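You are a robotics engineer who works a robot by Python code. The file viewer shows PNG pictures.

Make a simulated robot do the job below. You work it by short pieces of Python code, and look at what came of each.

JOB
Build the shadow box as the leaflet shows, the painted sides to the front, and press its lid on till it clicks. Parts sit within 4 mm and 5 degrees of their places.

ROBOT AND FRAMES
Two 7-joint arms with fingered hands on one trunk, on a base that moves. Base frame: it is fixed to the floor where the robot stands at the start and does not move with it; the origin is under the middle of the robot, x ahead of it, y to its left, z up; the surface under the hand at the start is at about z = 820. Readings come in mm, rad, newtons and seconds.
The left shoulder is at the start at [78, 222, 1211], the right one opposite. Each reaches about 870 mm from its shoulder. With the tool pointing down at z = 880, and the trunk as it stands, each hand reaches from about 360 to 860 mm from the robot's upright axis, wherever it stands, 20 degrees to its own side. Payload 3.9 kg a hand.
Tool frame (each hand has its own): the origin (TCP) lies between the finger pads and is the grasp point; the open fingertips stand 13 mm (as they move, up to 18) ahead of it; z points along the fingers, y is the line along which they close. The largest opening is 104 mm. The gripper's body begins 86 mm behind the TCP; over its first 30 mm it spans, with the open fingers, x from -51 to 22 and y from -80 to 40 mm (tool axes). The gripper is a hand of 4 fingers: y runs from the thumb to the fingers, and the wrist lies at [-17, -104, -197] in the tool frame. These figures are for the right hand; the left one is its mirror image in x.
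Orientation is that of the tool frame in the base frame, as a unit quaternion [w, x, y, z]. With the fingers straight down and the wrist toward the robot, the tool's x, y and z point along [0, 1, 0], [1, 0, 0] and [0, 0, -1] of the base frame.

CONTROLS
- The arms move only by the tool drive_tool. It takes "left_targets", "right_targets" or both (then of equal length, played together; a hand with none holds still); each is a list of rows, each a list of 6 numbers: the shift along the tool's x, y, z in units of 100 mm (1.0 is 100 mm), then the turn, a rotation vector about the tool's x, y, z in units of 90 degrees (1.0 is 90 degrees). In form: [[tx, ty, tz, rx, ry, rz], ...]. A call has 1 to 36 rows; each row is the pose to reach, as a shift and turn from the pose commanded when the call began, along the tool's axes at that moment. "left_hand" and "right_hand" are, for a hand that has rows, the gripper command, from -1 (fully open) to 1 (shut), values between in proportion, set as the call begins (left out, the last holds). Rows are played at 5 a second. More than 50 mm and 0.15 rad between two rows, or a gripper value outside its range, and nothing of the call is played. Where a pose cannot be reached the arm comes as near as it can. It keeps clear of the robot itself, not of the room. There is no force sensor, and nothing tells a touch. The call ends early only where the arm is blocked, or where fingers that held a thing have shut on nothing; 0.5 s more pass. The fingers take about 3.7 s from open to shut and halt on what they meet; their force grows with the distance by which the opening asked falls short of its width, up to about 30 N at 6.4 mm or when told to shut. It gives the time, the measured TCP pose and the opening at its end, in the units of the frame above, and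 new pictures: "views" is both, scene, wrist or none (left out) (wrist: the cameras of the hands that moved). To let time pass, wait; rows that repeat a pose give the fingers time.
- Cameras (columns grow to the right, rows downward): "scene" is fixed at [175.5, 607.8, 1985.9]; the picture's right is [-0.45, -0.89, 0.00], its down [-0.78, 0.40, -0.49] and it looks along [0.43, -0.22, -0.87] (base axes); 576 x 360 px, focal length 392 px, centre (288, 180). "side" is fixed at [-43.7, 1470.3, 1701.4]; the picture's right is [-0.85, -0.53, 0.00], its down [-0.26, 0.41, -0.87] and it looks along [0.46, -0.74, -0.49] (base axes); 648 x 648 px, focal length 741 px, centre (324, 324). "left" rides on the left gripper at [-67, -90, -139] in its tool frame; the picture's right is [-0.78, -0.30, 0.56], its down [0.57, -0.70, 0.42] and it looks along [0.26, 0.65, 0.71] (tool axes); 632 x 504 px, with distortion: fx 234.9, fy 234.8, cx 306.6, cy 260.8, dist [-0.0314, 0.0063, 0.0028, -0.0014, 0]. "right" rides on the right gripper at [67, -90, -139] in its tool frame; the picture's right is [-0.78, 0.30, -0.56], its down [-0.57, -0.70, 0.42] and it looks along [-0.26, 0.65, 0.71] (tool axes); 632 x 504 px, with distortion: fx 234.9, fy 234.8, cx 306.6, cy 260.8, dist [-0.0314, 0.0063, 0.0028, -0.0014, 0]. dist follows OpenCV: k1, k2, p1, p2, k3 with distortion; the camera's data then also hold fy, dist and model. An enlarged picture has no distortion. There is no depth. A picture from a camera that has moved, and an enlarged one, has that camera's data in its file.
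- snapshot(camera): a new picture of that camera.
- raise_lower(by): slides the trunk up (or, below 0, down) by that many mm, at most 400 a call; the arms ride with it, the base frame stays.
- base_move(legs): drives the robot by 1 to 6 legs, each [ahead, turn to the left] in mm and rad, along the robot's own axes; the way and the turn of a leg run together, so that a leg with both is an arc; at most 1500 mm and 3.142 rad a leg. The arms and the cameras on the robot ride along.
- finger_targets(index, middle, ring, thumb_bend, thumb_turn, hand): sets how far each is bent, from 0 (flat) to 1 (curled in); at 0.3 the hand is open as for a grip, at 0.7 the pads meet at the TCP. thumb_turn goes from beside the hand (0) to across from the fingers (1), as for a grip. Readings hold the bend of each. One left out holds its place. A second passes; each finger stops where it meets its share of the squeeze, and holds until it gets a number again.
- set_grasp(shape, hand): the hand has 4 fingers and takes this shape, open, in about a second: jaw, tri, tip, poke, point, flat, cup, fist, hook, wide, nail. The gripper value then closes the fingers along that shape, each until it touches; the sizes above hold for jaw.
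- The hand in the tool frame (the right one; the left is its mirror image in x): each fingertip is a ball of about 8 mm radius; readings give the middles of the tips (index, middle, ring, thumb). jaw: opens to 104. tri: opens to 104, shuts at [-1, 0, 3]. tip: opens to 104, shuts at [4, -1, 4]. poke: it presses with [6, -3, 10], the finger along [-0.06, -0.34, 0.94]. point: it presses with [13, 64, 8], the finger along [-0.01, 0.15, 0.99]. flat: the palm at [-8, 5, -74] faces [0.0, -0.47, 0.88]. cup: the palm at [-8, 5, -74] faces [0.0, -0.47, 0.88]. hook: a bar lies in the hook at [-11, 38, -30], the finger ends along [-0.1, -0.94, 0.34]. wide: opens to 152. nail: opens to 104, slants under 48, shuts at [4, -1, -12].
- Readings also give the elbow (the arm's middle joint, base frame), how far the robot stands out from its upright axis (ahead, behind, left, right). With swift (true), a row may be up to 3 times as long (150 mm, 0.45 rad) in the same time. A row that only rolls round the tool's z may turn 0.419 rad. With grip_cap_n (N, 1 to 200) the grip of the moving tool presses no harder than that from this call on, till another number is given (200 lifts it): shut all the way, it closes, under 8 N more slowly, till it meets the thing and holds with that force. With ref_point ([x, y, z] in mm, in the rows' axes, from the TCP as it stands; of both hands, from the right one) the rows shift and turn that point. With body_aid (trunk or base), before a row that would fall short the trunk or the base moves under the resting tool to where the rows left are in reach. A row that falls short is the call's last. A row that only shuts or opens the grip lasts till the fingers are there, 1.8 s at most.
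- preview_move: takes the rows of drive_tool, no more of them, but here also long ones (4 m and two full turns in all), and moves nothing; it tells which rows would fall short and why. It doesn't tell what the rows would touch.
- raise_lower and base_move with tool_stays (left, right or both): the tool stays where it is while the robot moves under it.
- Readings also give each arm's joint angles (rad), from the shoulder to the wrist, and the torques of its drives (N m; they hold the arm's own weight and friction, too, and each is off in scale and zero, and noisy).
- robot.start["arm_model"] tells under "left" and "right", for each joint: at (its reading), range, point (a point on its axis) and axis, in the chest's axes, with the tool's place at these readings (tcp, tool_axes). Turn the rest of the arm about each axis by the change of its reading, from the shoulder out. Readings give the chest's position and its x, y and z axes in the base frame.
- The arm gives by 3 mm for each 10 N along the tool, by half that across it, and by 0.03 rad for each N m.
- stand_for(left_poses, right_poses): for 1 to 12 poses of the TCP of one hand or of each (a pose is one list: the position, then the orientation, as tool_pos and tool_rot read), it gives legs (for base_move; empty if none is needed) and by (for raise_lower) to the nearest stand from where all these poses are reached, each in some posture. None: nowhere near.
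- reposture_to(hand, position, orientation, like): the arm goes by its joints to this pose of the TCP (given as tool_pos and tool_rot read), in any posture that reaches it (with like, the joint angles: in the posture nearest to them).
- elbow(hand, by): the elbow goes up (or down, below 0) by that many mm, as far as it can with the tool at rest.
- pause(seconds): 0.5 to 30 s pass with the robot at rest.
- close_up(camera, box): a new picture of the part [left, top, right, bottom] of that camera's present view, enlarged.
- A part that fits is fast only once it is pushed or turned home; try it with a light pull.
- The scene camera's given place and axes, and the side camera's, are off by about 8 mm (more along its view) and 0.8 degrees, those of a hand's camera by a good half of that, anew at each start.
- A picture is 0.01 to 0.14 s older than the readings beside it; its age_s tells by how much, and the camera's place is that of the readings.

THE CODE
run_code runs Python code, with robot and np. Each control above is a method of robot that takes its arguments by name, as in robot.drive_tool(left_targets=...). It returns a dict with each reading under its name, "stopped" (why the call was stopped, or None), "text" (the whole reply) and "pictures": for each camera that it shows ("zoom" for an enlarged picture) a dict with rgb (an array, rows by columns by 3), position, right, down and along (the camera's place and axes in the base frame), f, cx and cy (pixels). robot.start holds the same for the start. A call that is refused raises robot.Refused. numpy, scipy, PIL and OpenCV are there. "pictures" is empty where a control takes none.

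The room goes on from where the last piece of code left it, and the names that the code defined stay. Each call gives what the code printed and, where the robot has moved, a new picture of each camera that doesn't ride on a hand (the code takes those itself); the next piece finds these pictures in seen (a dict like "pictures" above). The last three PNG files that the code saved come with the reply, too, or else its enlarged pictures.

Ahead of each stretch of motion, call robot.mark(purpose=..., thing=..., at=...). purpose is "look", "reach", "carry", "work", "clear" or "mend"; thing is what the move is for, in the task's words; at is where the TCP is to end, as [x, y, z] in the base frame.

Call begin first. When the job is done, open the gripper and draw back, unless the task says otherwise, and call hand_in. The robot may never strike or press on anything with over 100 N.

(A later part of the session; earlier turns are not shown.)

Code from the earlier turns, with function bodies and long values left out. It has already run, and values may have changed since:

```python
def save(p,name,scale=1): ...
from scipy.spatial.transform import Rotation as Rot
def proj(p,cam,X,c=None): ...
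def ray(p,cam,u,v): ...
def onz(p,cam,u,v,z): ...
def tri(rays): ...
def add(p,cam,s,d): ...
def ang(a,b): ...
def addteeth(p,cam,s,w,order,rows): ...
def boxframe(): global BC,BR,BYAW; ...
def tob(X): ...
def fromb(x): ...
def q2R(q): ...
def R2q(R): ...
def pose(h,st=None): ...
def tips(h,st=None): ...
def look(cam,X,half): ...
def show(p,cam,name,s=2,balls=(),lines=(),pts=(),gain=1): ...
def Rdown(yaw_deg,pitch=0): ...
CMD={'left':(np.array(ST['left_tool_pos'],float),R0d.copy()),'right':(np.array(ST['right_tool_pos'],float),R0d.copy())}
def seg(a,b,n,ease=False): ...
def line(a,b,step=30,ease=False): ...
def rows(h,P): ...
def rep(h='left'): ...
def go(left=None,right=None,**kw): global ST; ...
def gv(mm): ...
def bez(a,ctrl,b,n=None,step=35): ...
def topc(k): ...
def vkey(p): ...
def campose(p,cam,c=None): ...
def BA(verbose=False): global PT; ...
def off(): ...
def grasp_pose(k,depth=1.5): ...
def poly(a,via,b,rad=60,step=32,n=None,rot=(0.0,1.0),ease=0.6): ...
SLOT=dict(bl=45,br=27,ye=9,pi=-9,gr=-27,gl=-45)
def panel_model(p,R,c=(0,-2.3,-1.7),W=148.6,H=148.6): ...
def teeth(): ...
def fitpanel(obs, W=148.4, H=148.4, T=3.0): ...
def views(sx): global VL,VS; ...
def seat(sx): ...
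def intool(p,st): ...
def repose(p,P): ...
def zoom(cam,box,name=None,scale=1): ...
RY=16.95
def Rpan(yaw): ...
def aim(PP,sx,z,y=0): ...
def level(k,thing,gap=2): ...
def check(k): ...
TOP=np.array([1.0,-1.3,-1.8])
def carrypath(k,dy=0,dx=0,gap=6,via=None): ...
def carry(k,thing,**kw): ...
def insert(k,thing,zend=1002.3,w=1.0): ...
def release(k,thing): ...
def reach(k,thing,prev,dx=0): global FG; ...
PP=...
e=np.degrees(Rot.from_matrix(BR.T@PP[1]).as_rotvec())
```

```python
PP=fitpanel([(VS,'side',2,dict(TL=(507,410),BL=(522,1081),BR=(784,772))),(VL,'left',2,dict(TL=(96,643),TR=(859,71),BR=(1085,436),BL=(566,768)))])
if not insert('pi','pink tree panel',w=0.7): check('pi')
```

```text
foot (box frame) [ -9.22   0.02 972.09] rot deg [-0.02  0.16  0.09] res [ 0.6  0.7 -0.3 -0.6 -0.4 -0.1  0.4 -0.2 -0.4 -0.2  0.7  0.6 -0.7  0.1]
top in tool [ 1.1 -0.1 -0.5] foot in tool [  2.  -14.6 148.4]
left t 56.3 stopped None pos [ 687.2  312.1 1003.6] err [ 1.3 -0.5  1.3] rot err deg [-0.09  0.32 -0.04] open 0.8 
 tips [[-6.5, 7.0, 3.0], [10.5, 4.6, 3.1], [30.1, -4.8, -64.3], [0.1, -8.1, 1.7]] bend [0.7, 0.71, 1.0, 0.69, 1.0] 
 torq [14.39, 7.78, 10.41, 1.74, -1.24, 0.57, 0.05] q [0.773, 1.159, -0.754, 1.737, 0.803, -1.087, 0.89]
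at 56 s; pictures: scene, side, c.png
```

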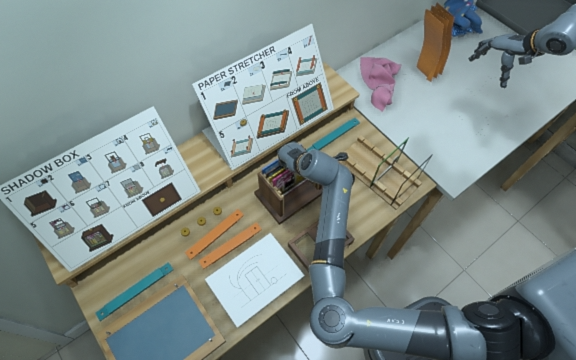

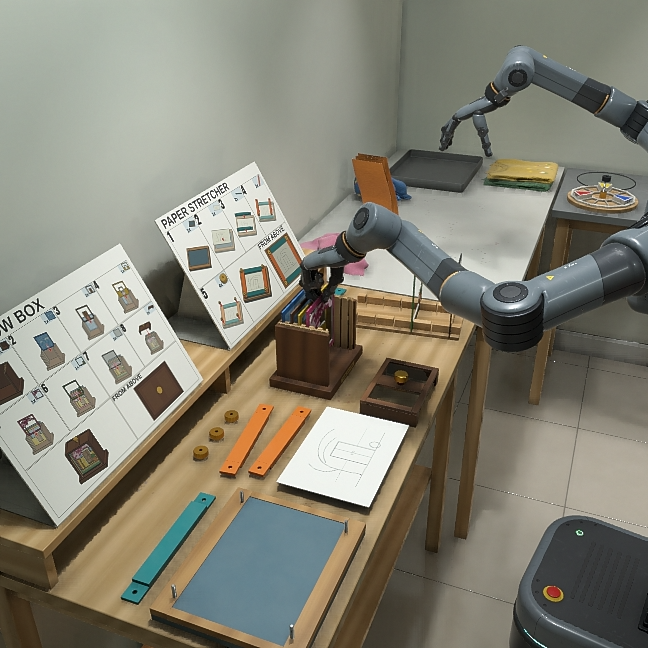

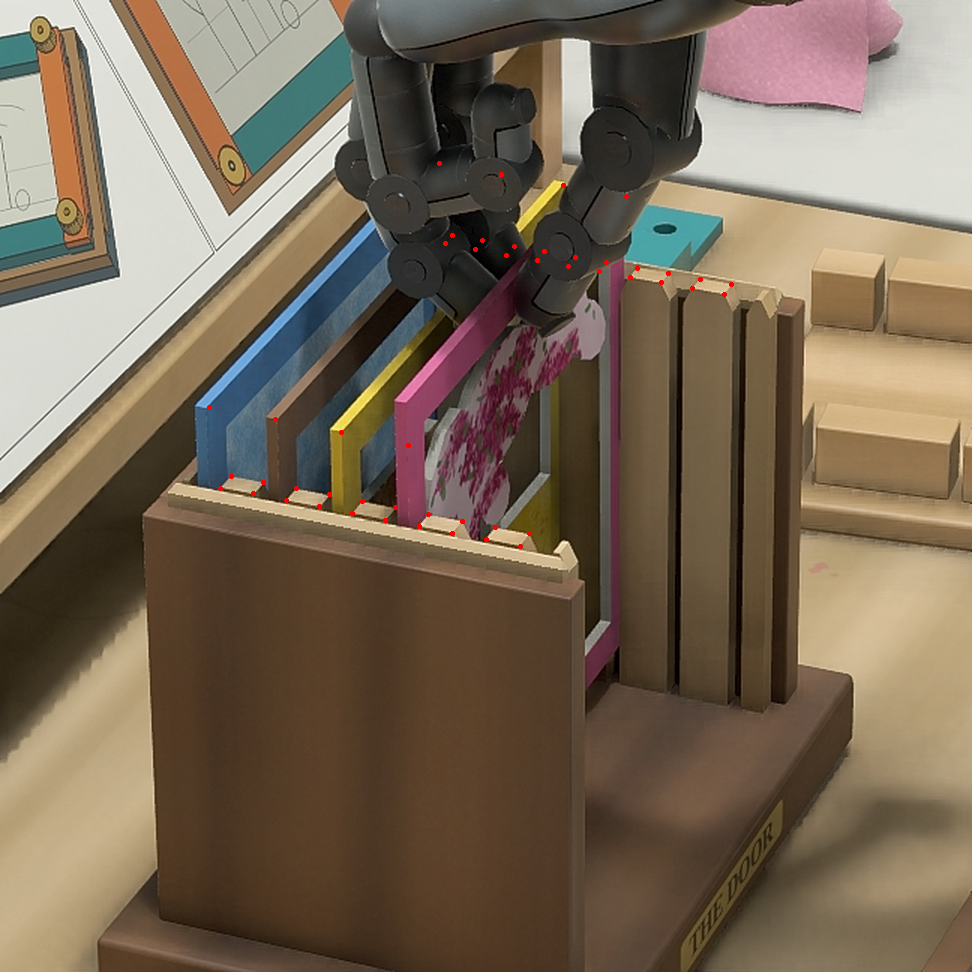

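```python
REL=Rot.from_rotvec(np.radians([-0.3,-5.5,-1.3])).as_matrix()
reach('gr','green pot panel','pi',dx=-0.5)
```

```text
left t 61.3 stopped None pos [610.2   0.4 973.9] err [ 0.7  0.5 -2.1] rot err deg [0.1  0.15 0.23] open 22.3 
 tips [[-7.9, 19.2, 3.7], [11.3, 19.5, 4.6], [30.2, -6.4, -53.9], [1.3, -19.9, 2.9]] bend [0.61, 0.61, 0.95, 0.61, 1.0] 
 torq [14.91, 1.55, 9.09, 2.87, -1.38, 0.11, 0.06] q [1.051, 0.534, -1.127, 1.777, 0.429, -1.665, 1.562]
at 61 s; pictures: scene, side, b.png, a.png, c.png
```

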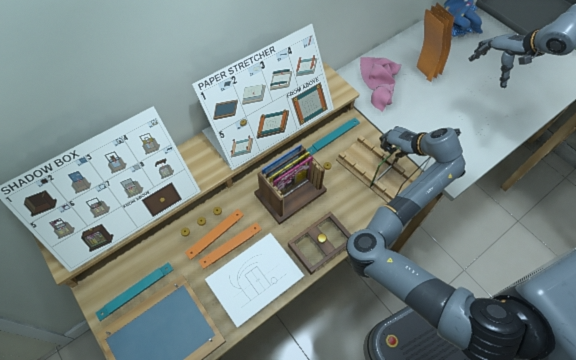

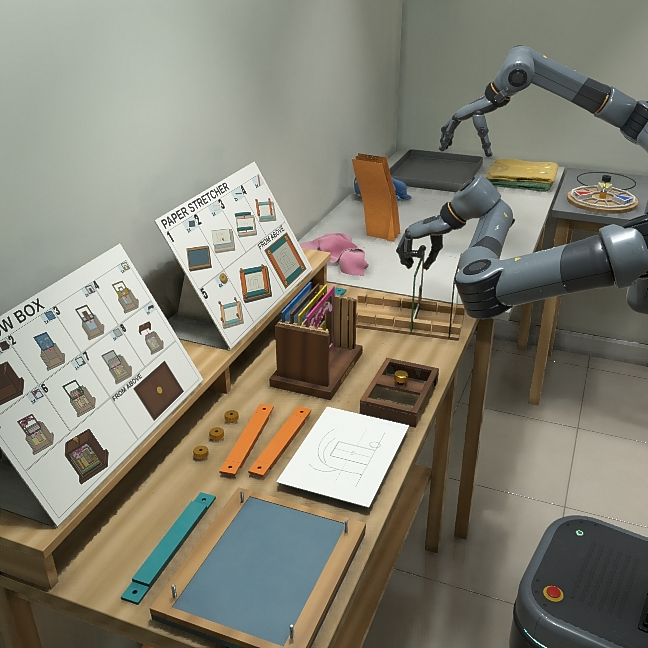

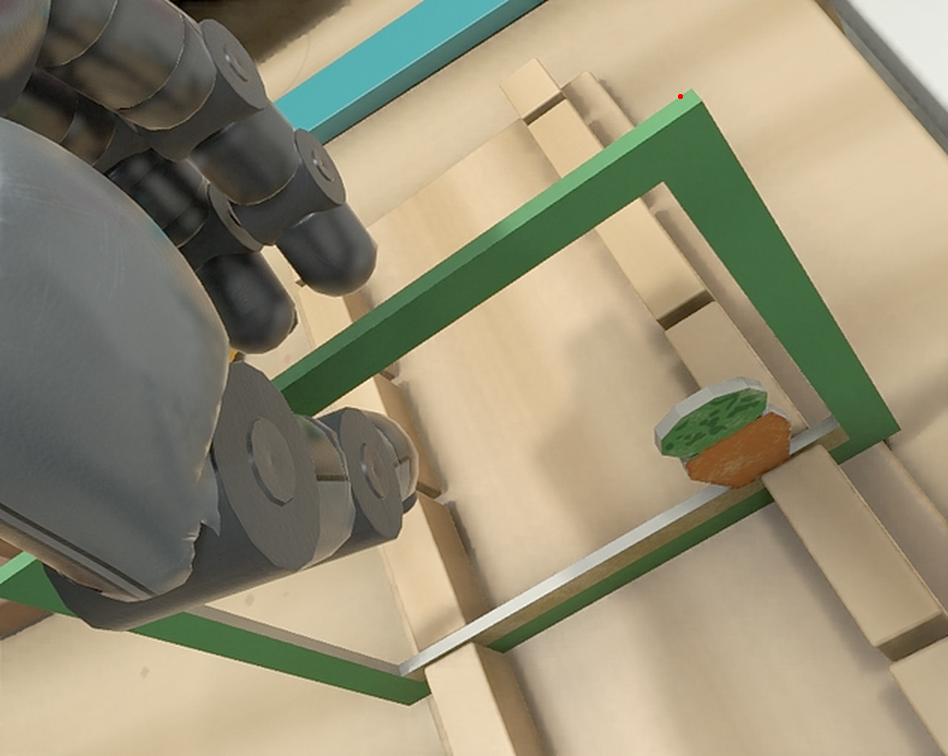

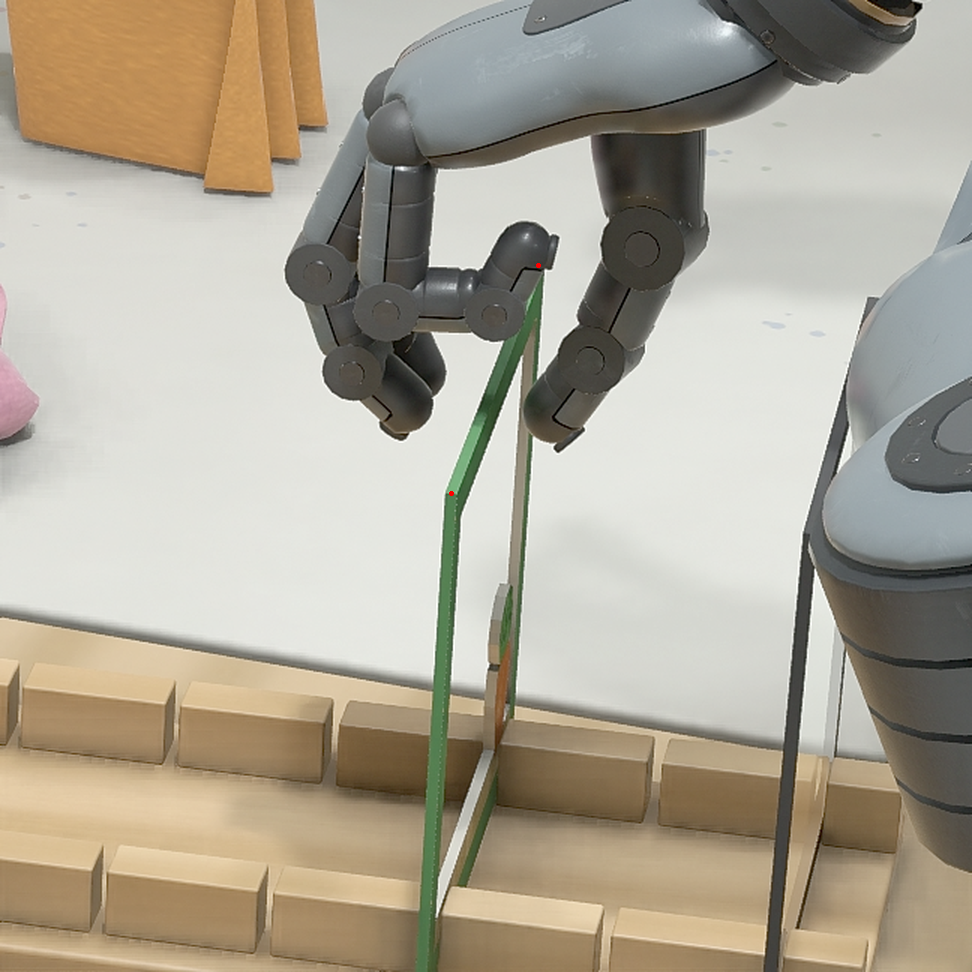

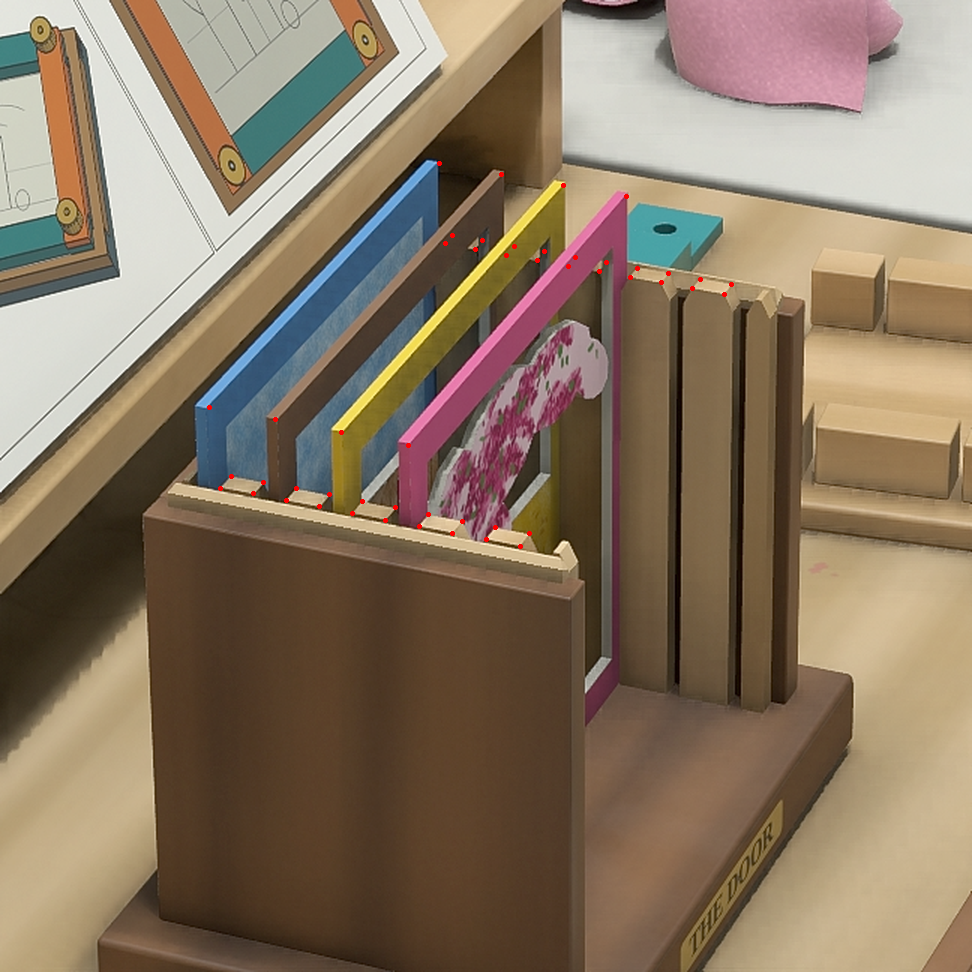

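```python
carry('gr','green pot panel',dy=0.5,dx=0,gap=5)
```

```text
left t 62.6 stopped None pos [610.2   0.3 974. ] err [ 0.7  0.4 -2. ] rot err deg [-0.11  0.04 -0.04] open 0.1 
 tips [[-7.6, 5.7, 4.2], [10.8, 4.9, 3.3], [30.2, -7.6, -54.9], [-0.1, -9.9, 3.1]] bend [0.7, 0.7, 0.96, 0.7, 1.0] 
 torq [15.09, 2.16, 9.21, 2.87, -1.42, 0.07, 0.07] q [1.051, 0.534, -1.126, 1.777, 0.429, -1.665, 1.562]
left t 66.7 stopped None pos [ 669.6  309.  1122.7] err [ 0.5 -0.8 -0.7] rot err deg [ 0.22 -0.07  0.05] open 0.1 
 tips [[-7.5, 4.8, 3.8], [10.9, 3.2, 4.4], [30.9, -5.4, -64.1], [-0.5, -9.8, 2.9]] bend [0.7, 0.71, 1.0, 0.7, 1.0] 
 torq [14.35, 7.93, 9.76, 1.74, -1.23, 0.53, 0.09] q [0.85, 1.133, -0.51, 1.806, 0.878, -1.415, 0.822]
at 67 s; pictures: scene, side, a.png, b.png
```

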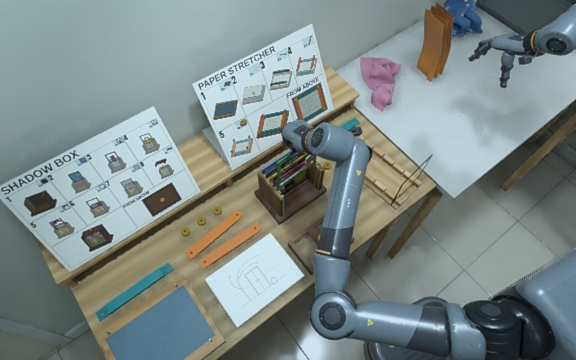

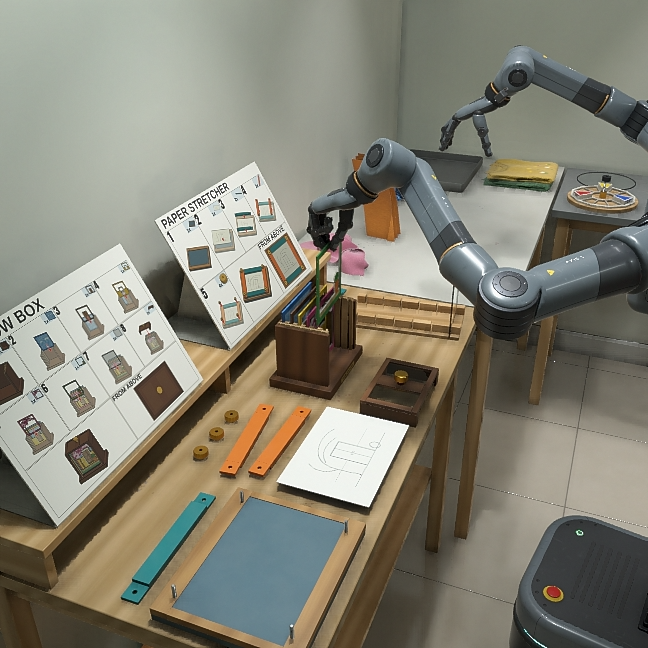

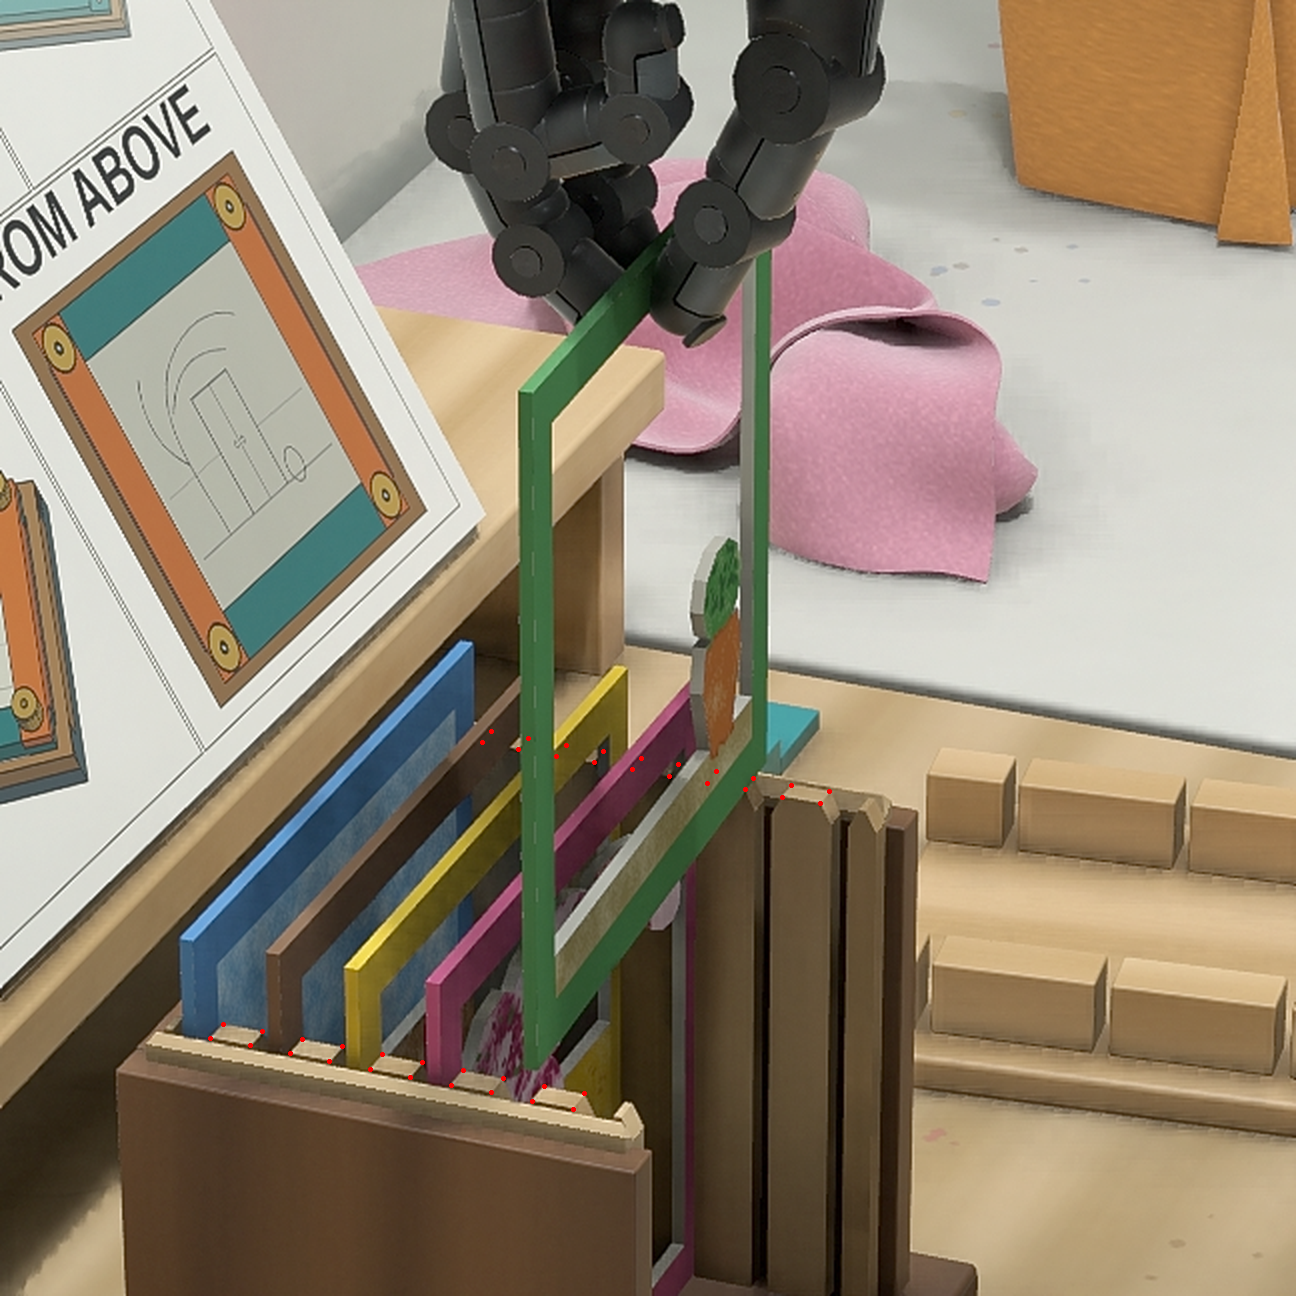

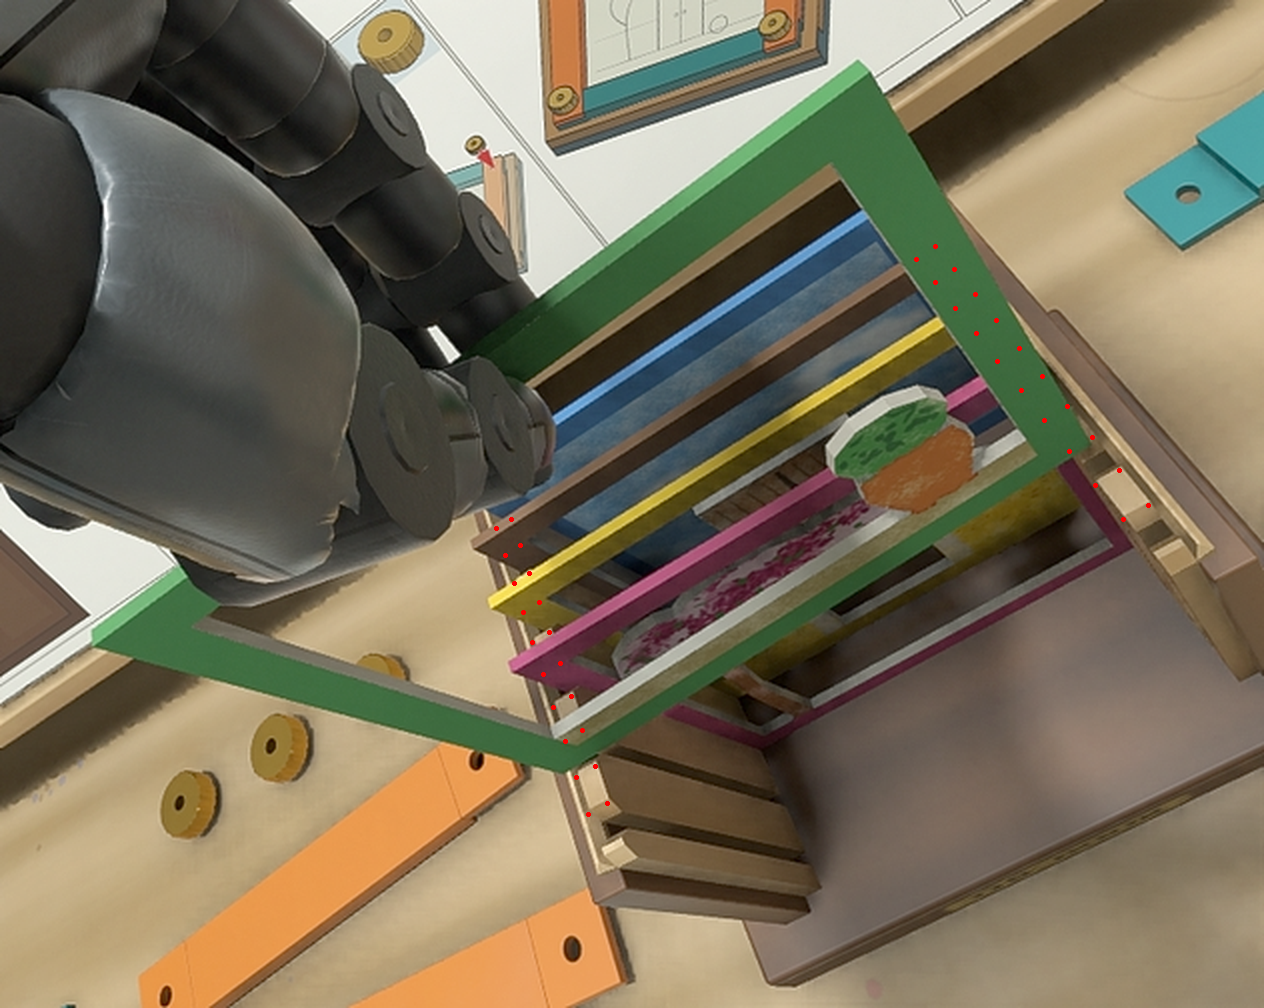

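```python
PP=fitpanel([(VS,'side',2,dict(TL=(533,394),BL=(538,1071),BR=(766,766))),(VL,'left',2,dict(TL=(92,647),TR=(872,73),BR=(1088,445),BL=(567,773)))])
print(aim(PP,-27,PP[0][2])[0]-CMD['left'][0])
```

```text
foot (box frame) [-27.39   0.83 976.65] rot deg [0.67 0.18 2.64] res [-0.8 -0.5 -0.7 -0.5 -0.9 -1.6  2.1  0.5 -0.2  0.4  0.9  0.3 -1.6  1.7]
top in tool [ 0.4 -1.3 -3.7] foot in tool [  2.3 -16.5 145.1]
[-0.24393661  0.79656106  0.01132229]
at 67 s; pictures: none, as the robot has not moved
```

```python
def insert2(k,thing,zend=1002.0):
    A=aim(PP,SLOT[k],BC[2]+3);D=A[0][2]-zend
    robot.mark(purpose='carry',thing=thing,at=(A[0]-[0,0,D]).round(1).tolist())
    return go(seg(CMD['left'],A,2)+[(A[0]-[0,0,D*u],A[1]) for u in (.025,.065,.12,.21,.34,.49,.64,.77,.88,.96,1)])
if not insert2('gr','green pot panel'): check('gr')
```

```text
left t 69.7 stopped None pos [ 669.1  309.8 1003.4] err [ 0.2 -0.8  1.4] rot err deg [ 0.04 -0.16 -0.11] open 0.1 
 tips [[-7.5, 4.8, 3.8], [10.9, 3.2, 4.4], [31.0, -3.9, -64.2], [-1.2, -9.2, 2.5]] bend [0.7, 0.71, 1.0, 0.69, 1.0] 
 torq [13.24, 7.85, 9.74, 2.18, -1.31, 0.62, 0.07] q [0.627, 1.096, -0.572, 1.805, 0.73, -1.161, 0.843]
at 70 s; pictures: scene, side, c.png
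```

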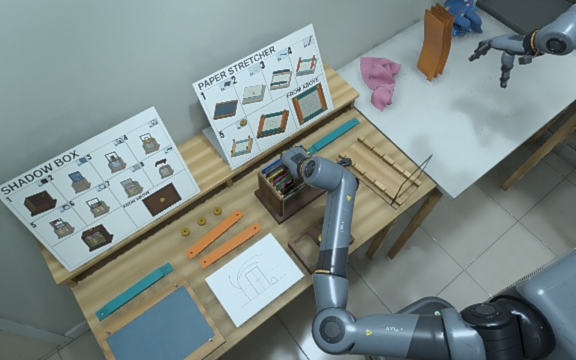

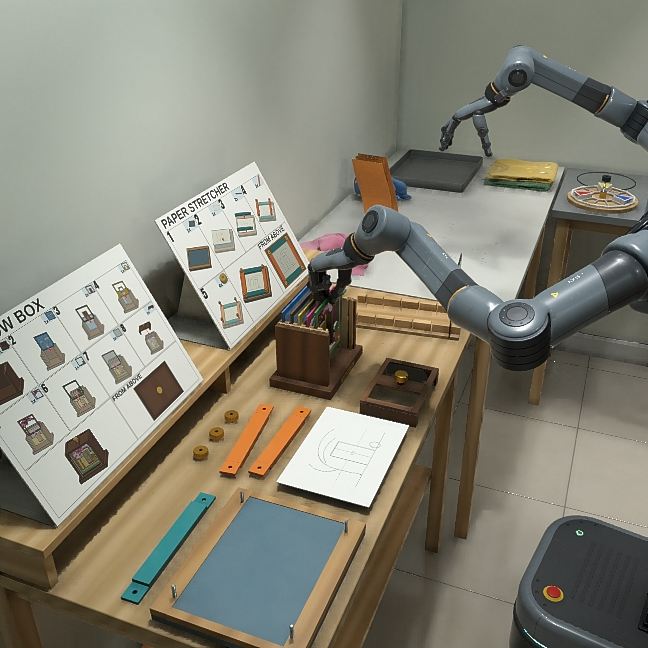

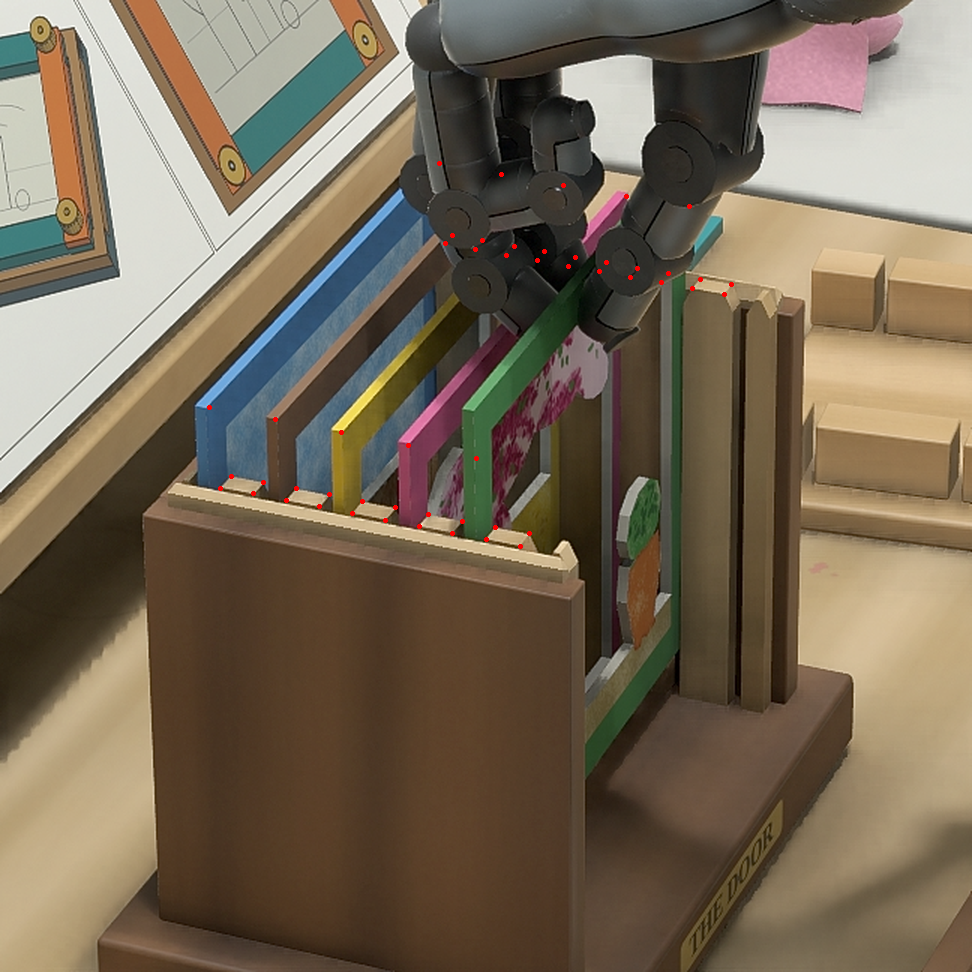

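```python
R=Rpan(RY);g=topc('gl')-R@TOP
t=robot.preview_move(left_targets=rows('left',[(CMD['left'][0]+[0,0,45],CMD['left'][1]),(g+[0,0,66],R),(g,R),(g+[0,0,170],R),(fromb([-45,0,1156]),Rpan(10))]))['text'];print(t)
if t.startswith('every row'): reach('gl','glass pane','gr',dx=-0.3)
```

```text
every row is in reach
left fingertips at the last pose, as now bent (base frame): [[656.0, 300.0, 1153.0], [652.0, 318.0, 1153.0], [635.0, 335.0, 1220.0], [641.0, 304.0, 1153.0]]
left t 74.9 stopped None pos [523.  -27.5 974.1] err [-0.6 -1.5 -1.9] rot err deg [ 0.24 -0.24  0.23] open 21.3 
 tips [[-8.3, 19.2, 3.8], [10.8, 19.7, 3.8], [29.9, -6.8, -54.5], [0.5, -20.1, 2.6]] bend [0.62, 0.61, 0.95, 0.62, 1.0] 
 torq [12.52, 0.21, 8.39, 3.7, -1.36, 0.05, 0.09] q [0.951, 0.461, -1.15, 1.99, 0.316, -1.887, 1.653]
at 75 s; pictures: scene, side, b.png, a.png, c.png
```

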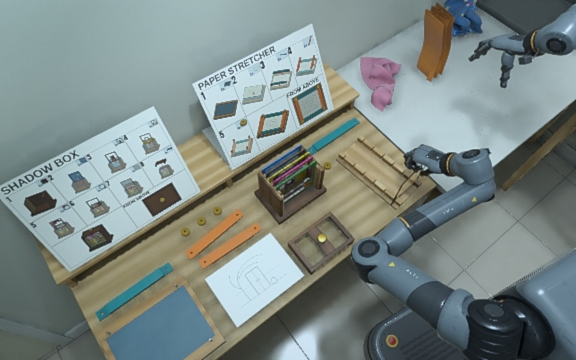

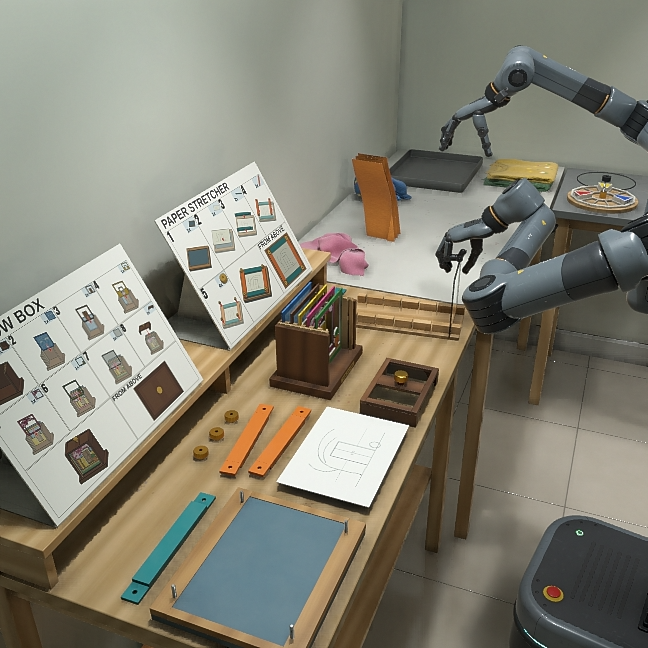

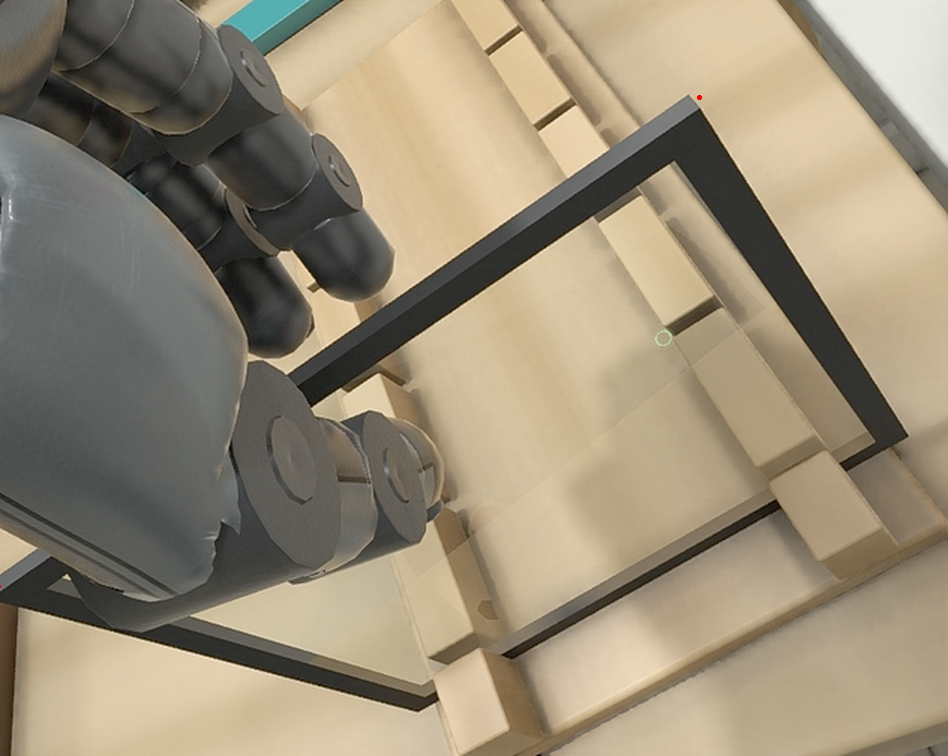

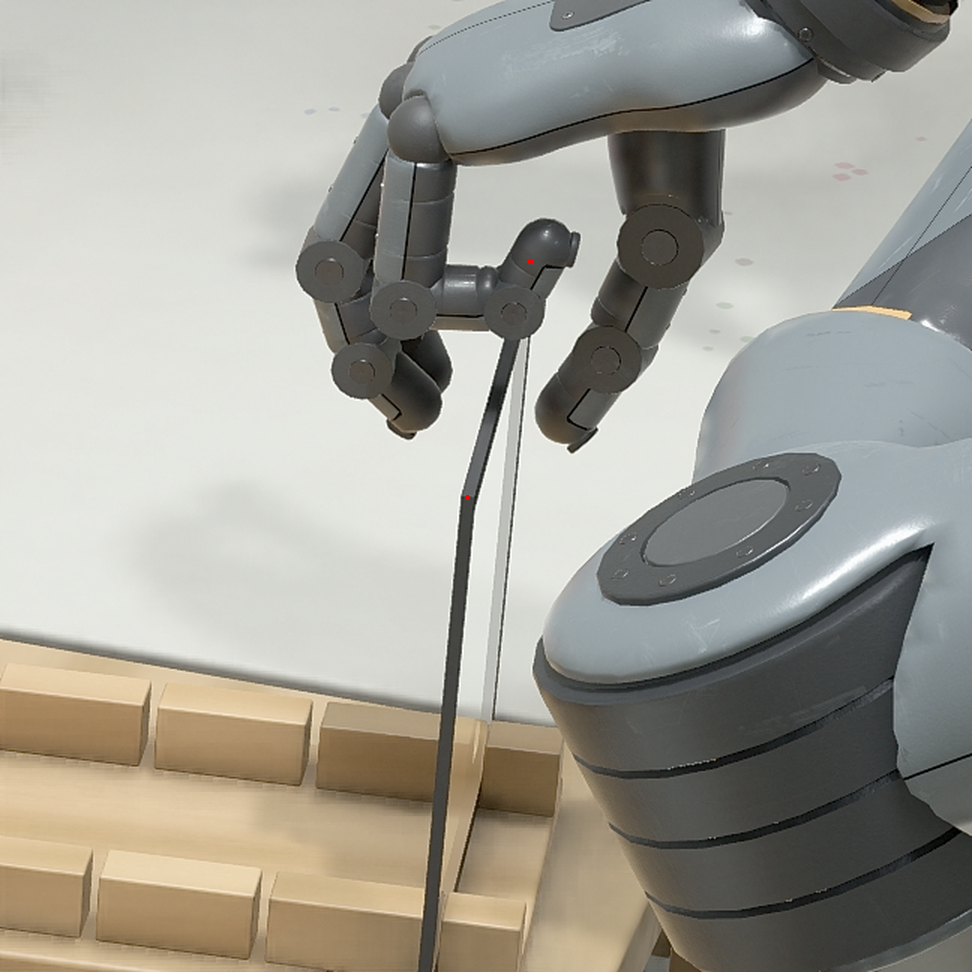

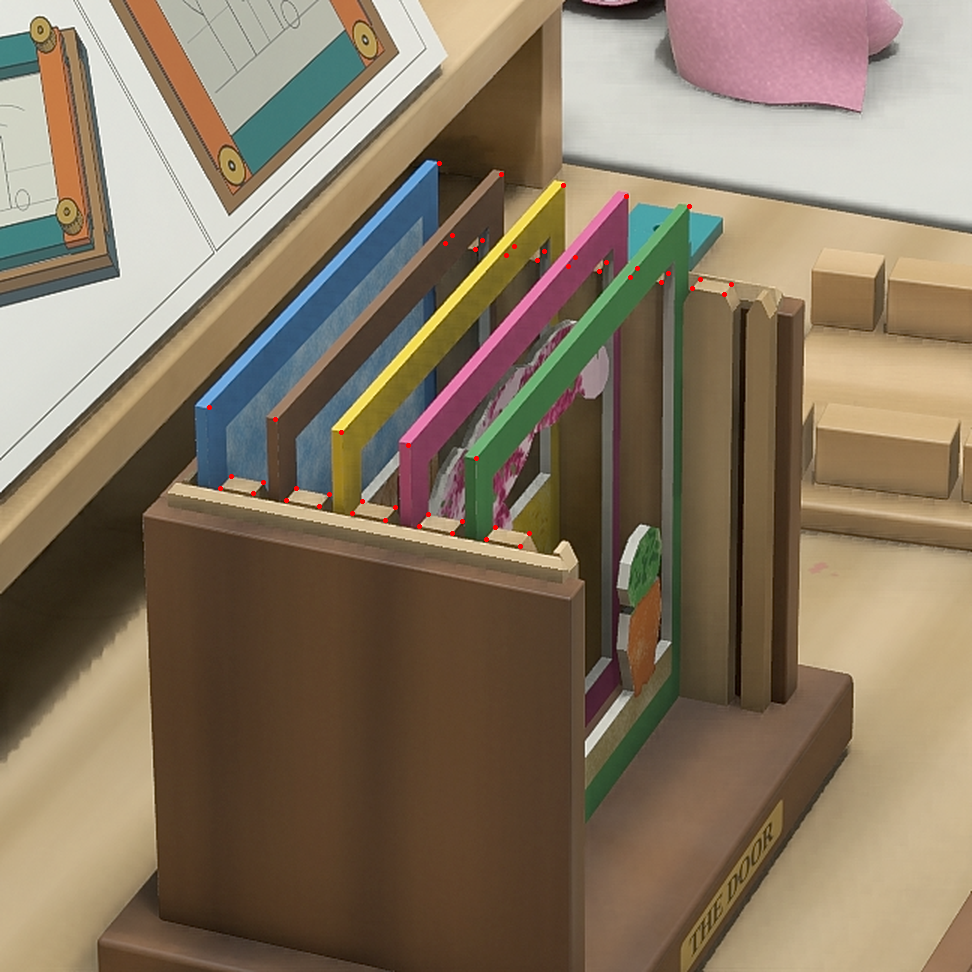

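```python
REL=Rot.from_rotvec(np.radians([-0.4,-5.6,-2.3])).as_matrix()
carry('gl','glass pane',dy=-0.5,dx=0,gap=6)
```

```text
left t 76.6 stopped None pos [522.9 -27.6 974. ] err [-0.7 -1.6 -2. ] rot err deg [ 0.13 -0.01  0.07] open 0.0 
 tips [[-7.2, 6.1, 3.9], [10.9, 5.5, 5.1], [30.4, -6.2, -59.5], [-0.4, -7.7, 3.0]] bend [0.7, 0.7, 0.99, 0.7, 1.0] 
 torq [13.43, 0.59, 8.72, 3.82, -1.5, -0.04, 0.09] q [0.949, 0.461, -1.148, 1.99, 0.318, -1.887, 1.653]
left t 81.0 stopped None pos [ 651.5  306.1 1125.4] err [-0.1  0.5  1. ] rot err deg [-0.02  0.02  0.06] open 0.0 
 tips [[-7.2, 6.1, 3.9], [10.9, 5.5, 5.1], [29.7, -3.5, -63.4], [-0.4, -7.7, 3.0]] bend [0.7, 0.7, 1.0, 0.7, 1.0] 
 torq [13.34, 6.16, 10.68, -1.16, -1.42, 0.63, 0.13] q [1.136, 1.457, -0.969, 1.929, 1.101, -1.161, 0.998]
at 81 s; pictures: scene, side, a.png, b.png
```

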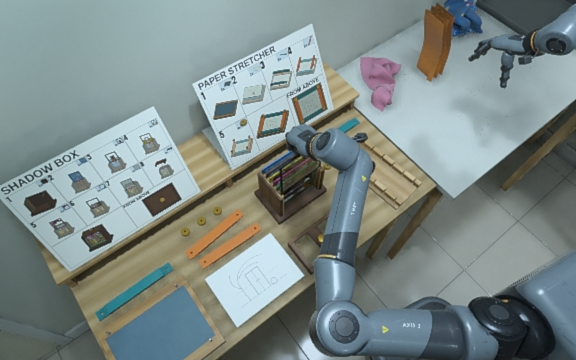

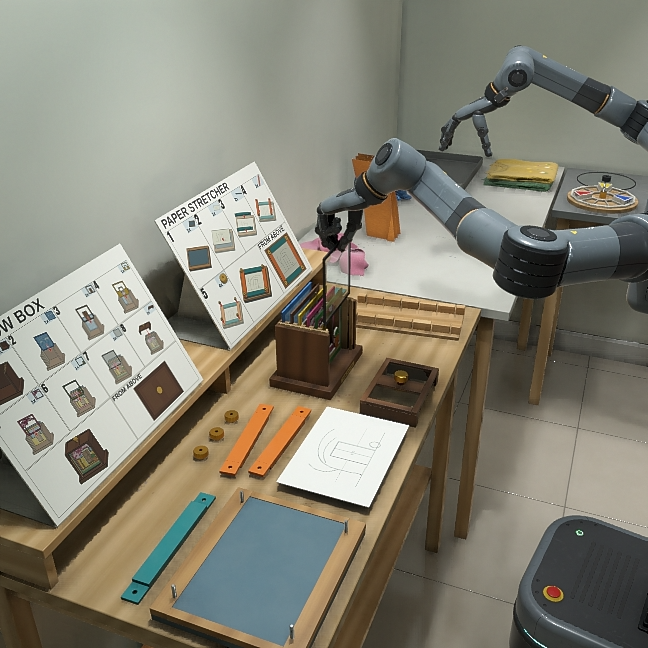

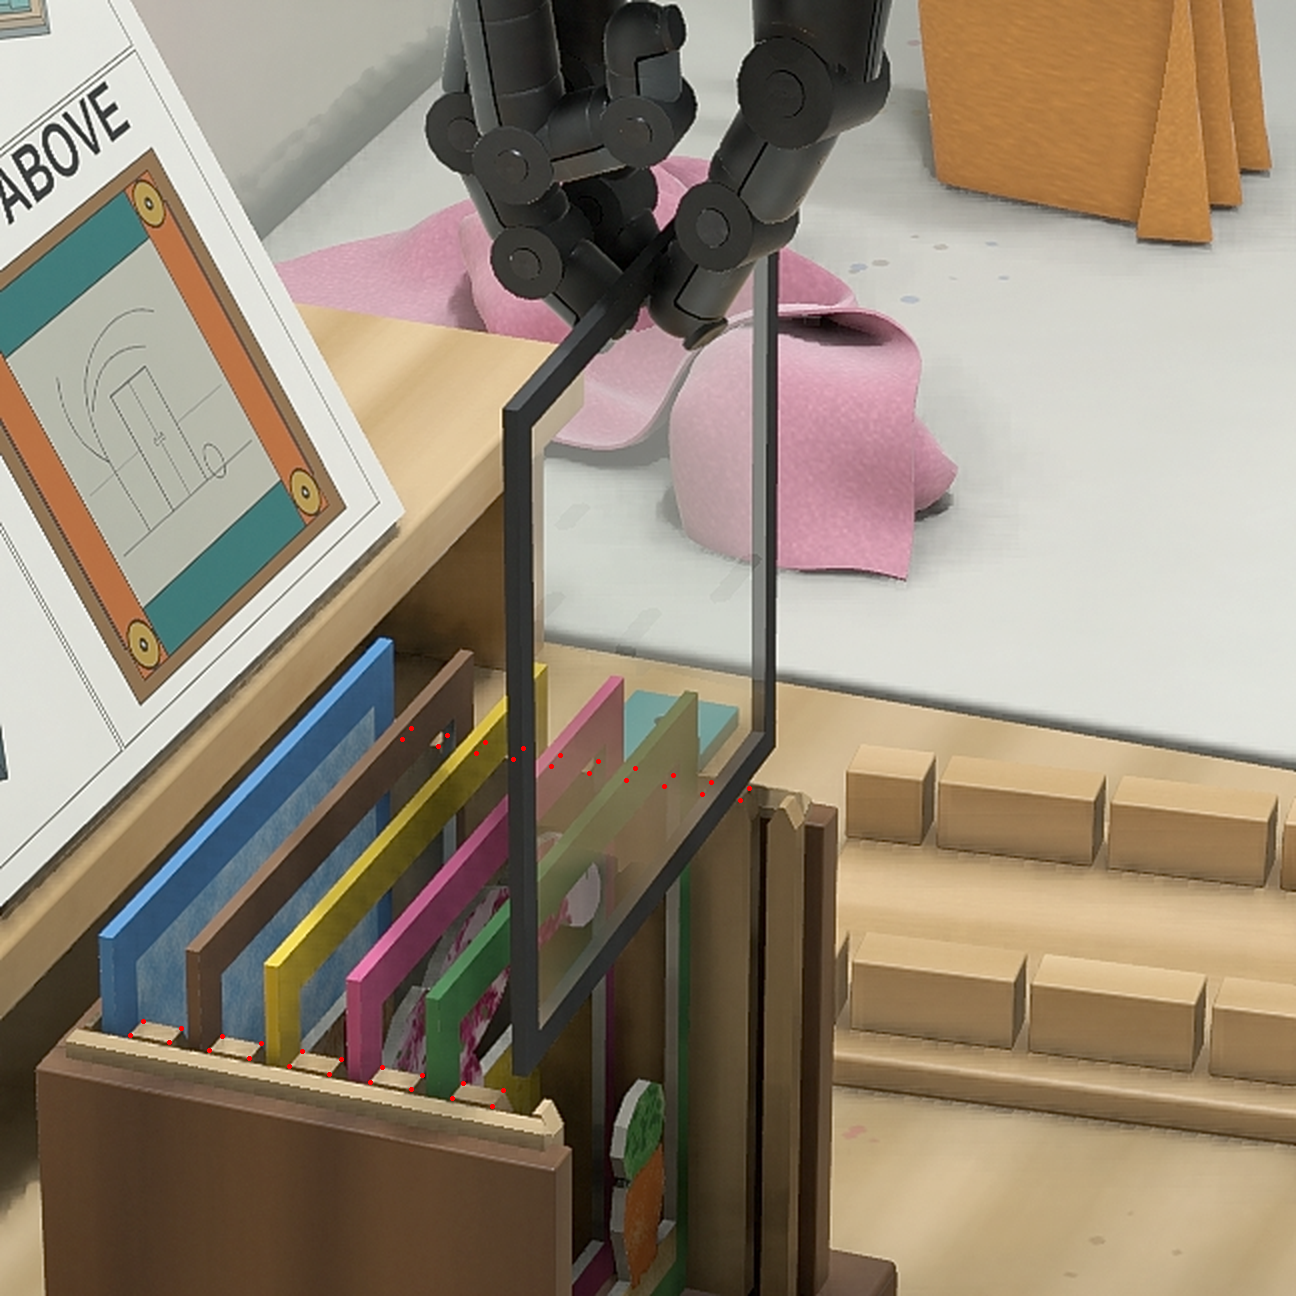

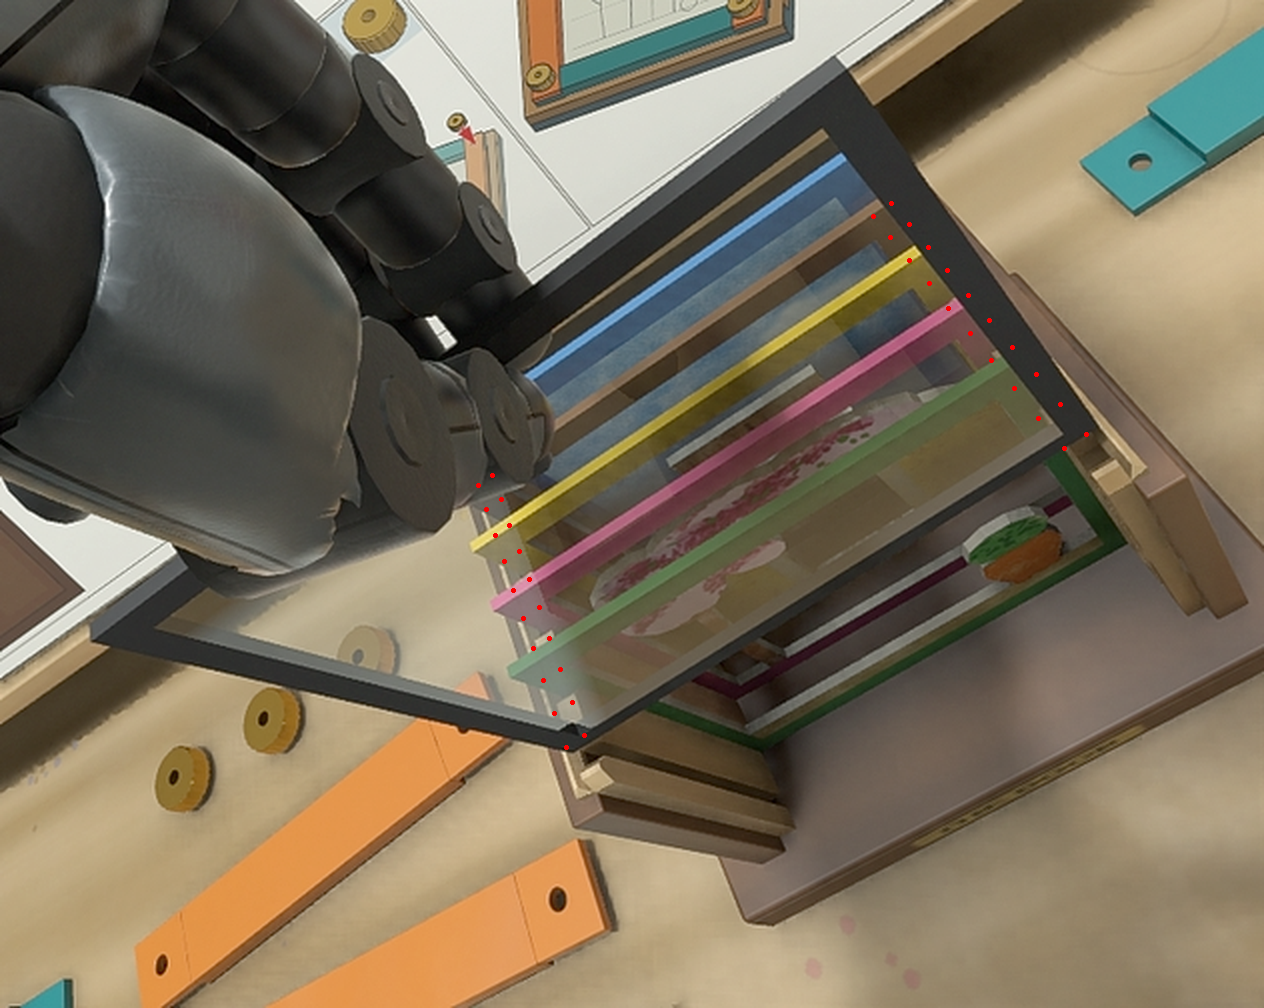

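```python
PP=fitpanel([(VS,'side',2,dict(TL=(518,413),BL=(529,1077),BR=(775,746))),(VL,'left',2,dict(TL=(90,641),TR=(849,68),BR=(1094,429),BL=(570,753)))],W=150,H=149.8,T=3.3)
print(aim(PP,-45,PP[0][2])[0]-CMD['left'][0])
VC_=look('scene',fromb([-45,0,1030]),56);o,R=PP
show(VC_,'scene','b.png',2,pts=[o+R@[-1.6,y,z] for y in (75,-75) for z in (0,150)],gain=1.5)
```

```text
foot (box frame) [-43.48  -3.06 978.65] rot deg [-1.53 -0.15  0.58] res [-1.1 -2.  -2.4 -1.  -2.   0.2  0.9  1.2 -0.6  0.5  2.6  0.2  1.3  2.4]
top in tool [ 2.  -0.1 -3. ] foot in tool [ -1.2 -14.1 146.1]
[-0.97875933 -1.03571786 -0.01259427]
at 81 s; pictures: b.png
```

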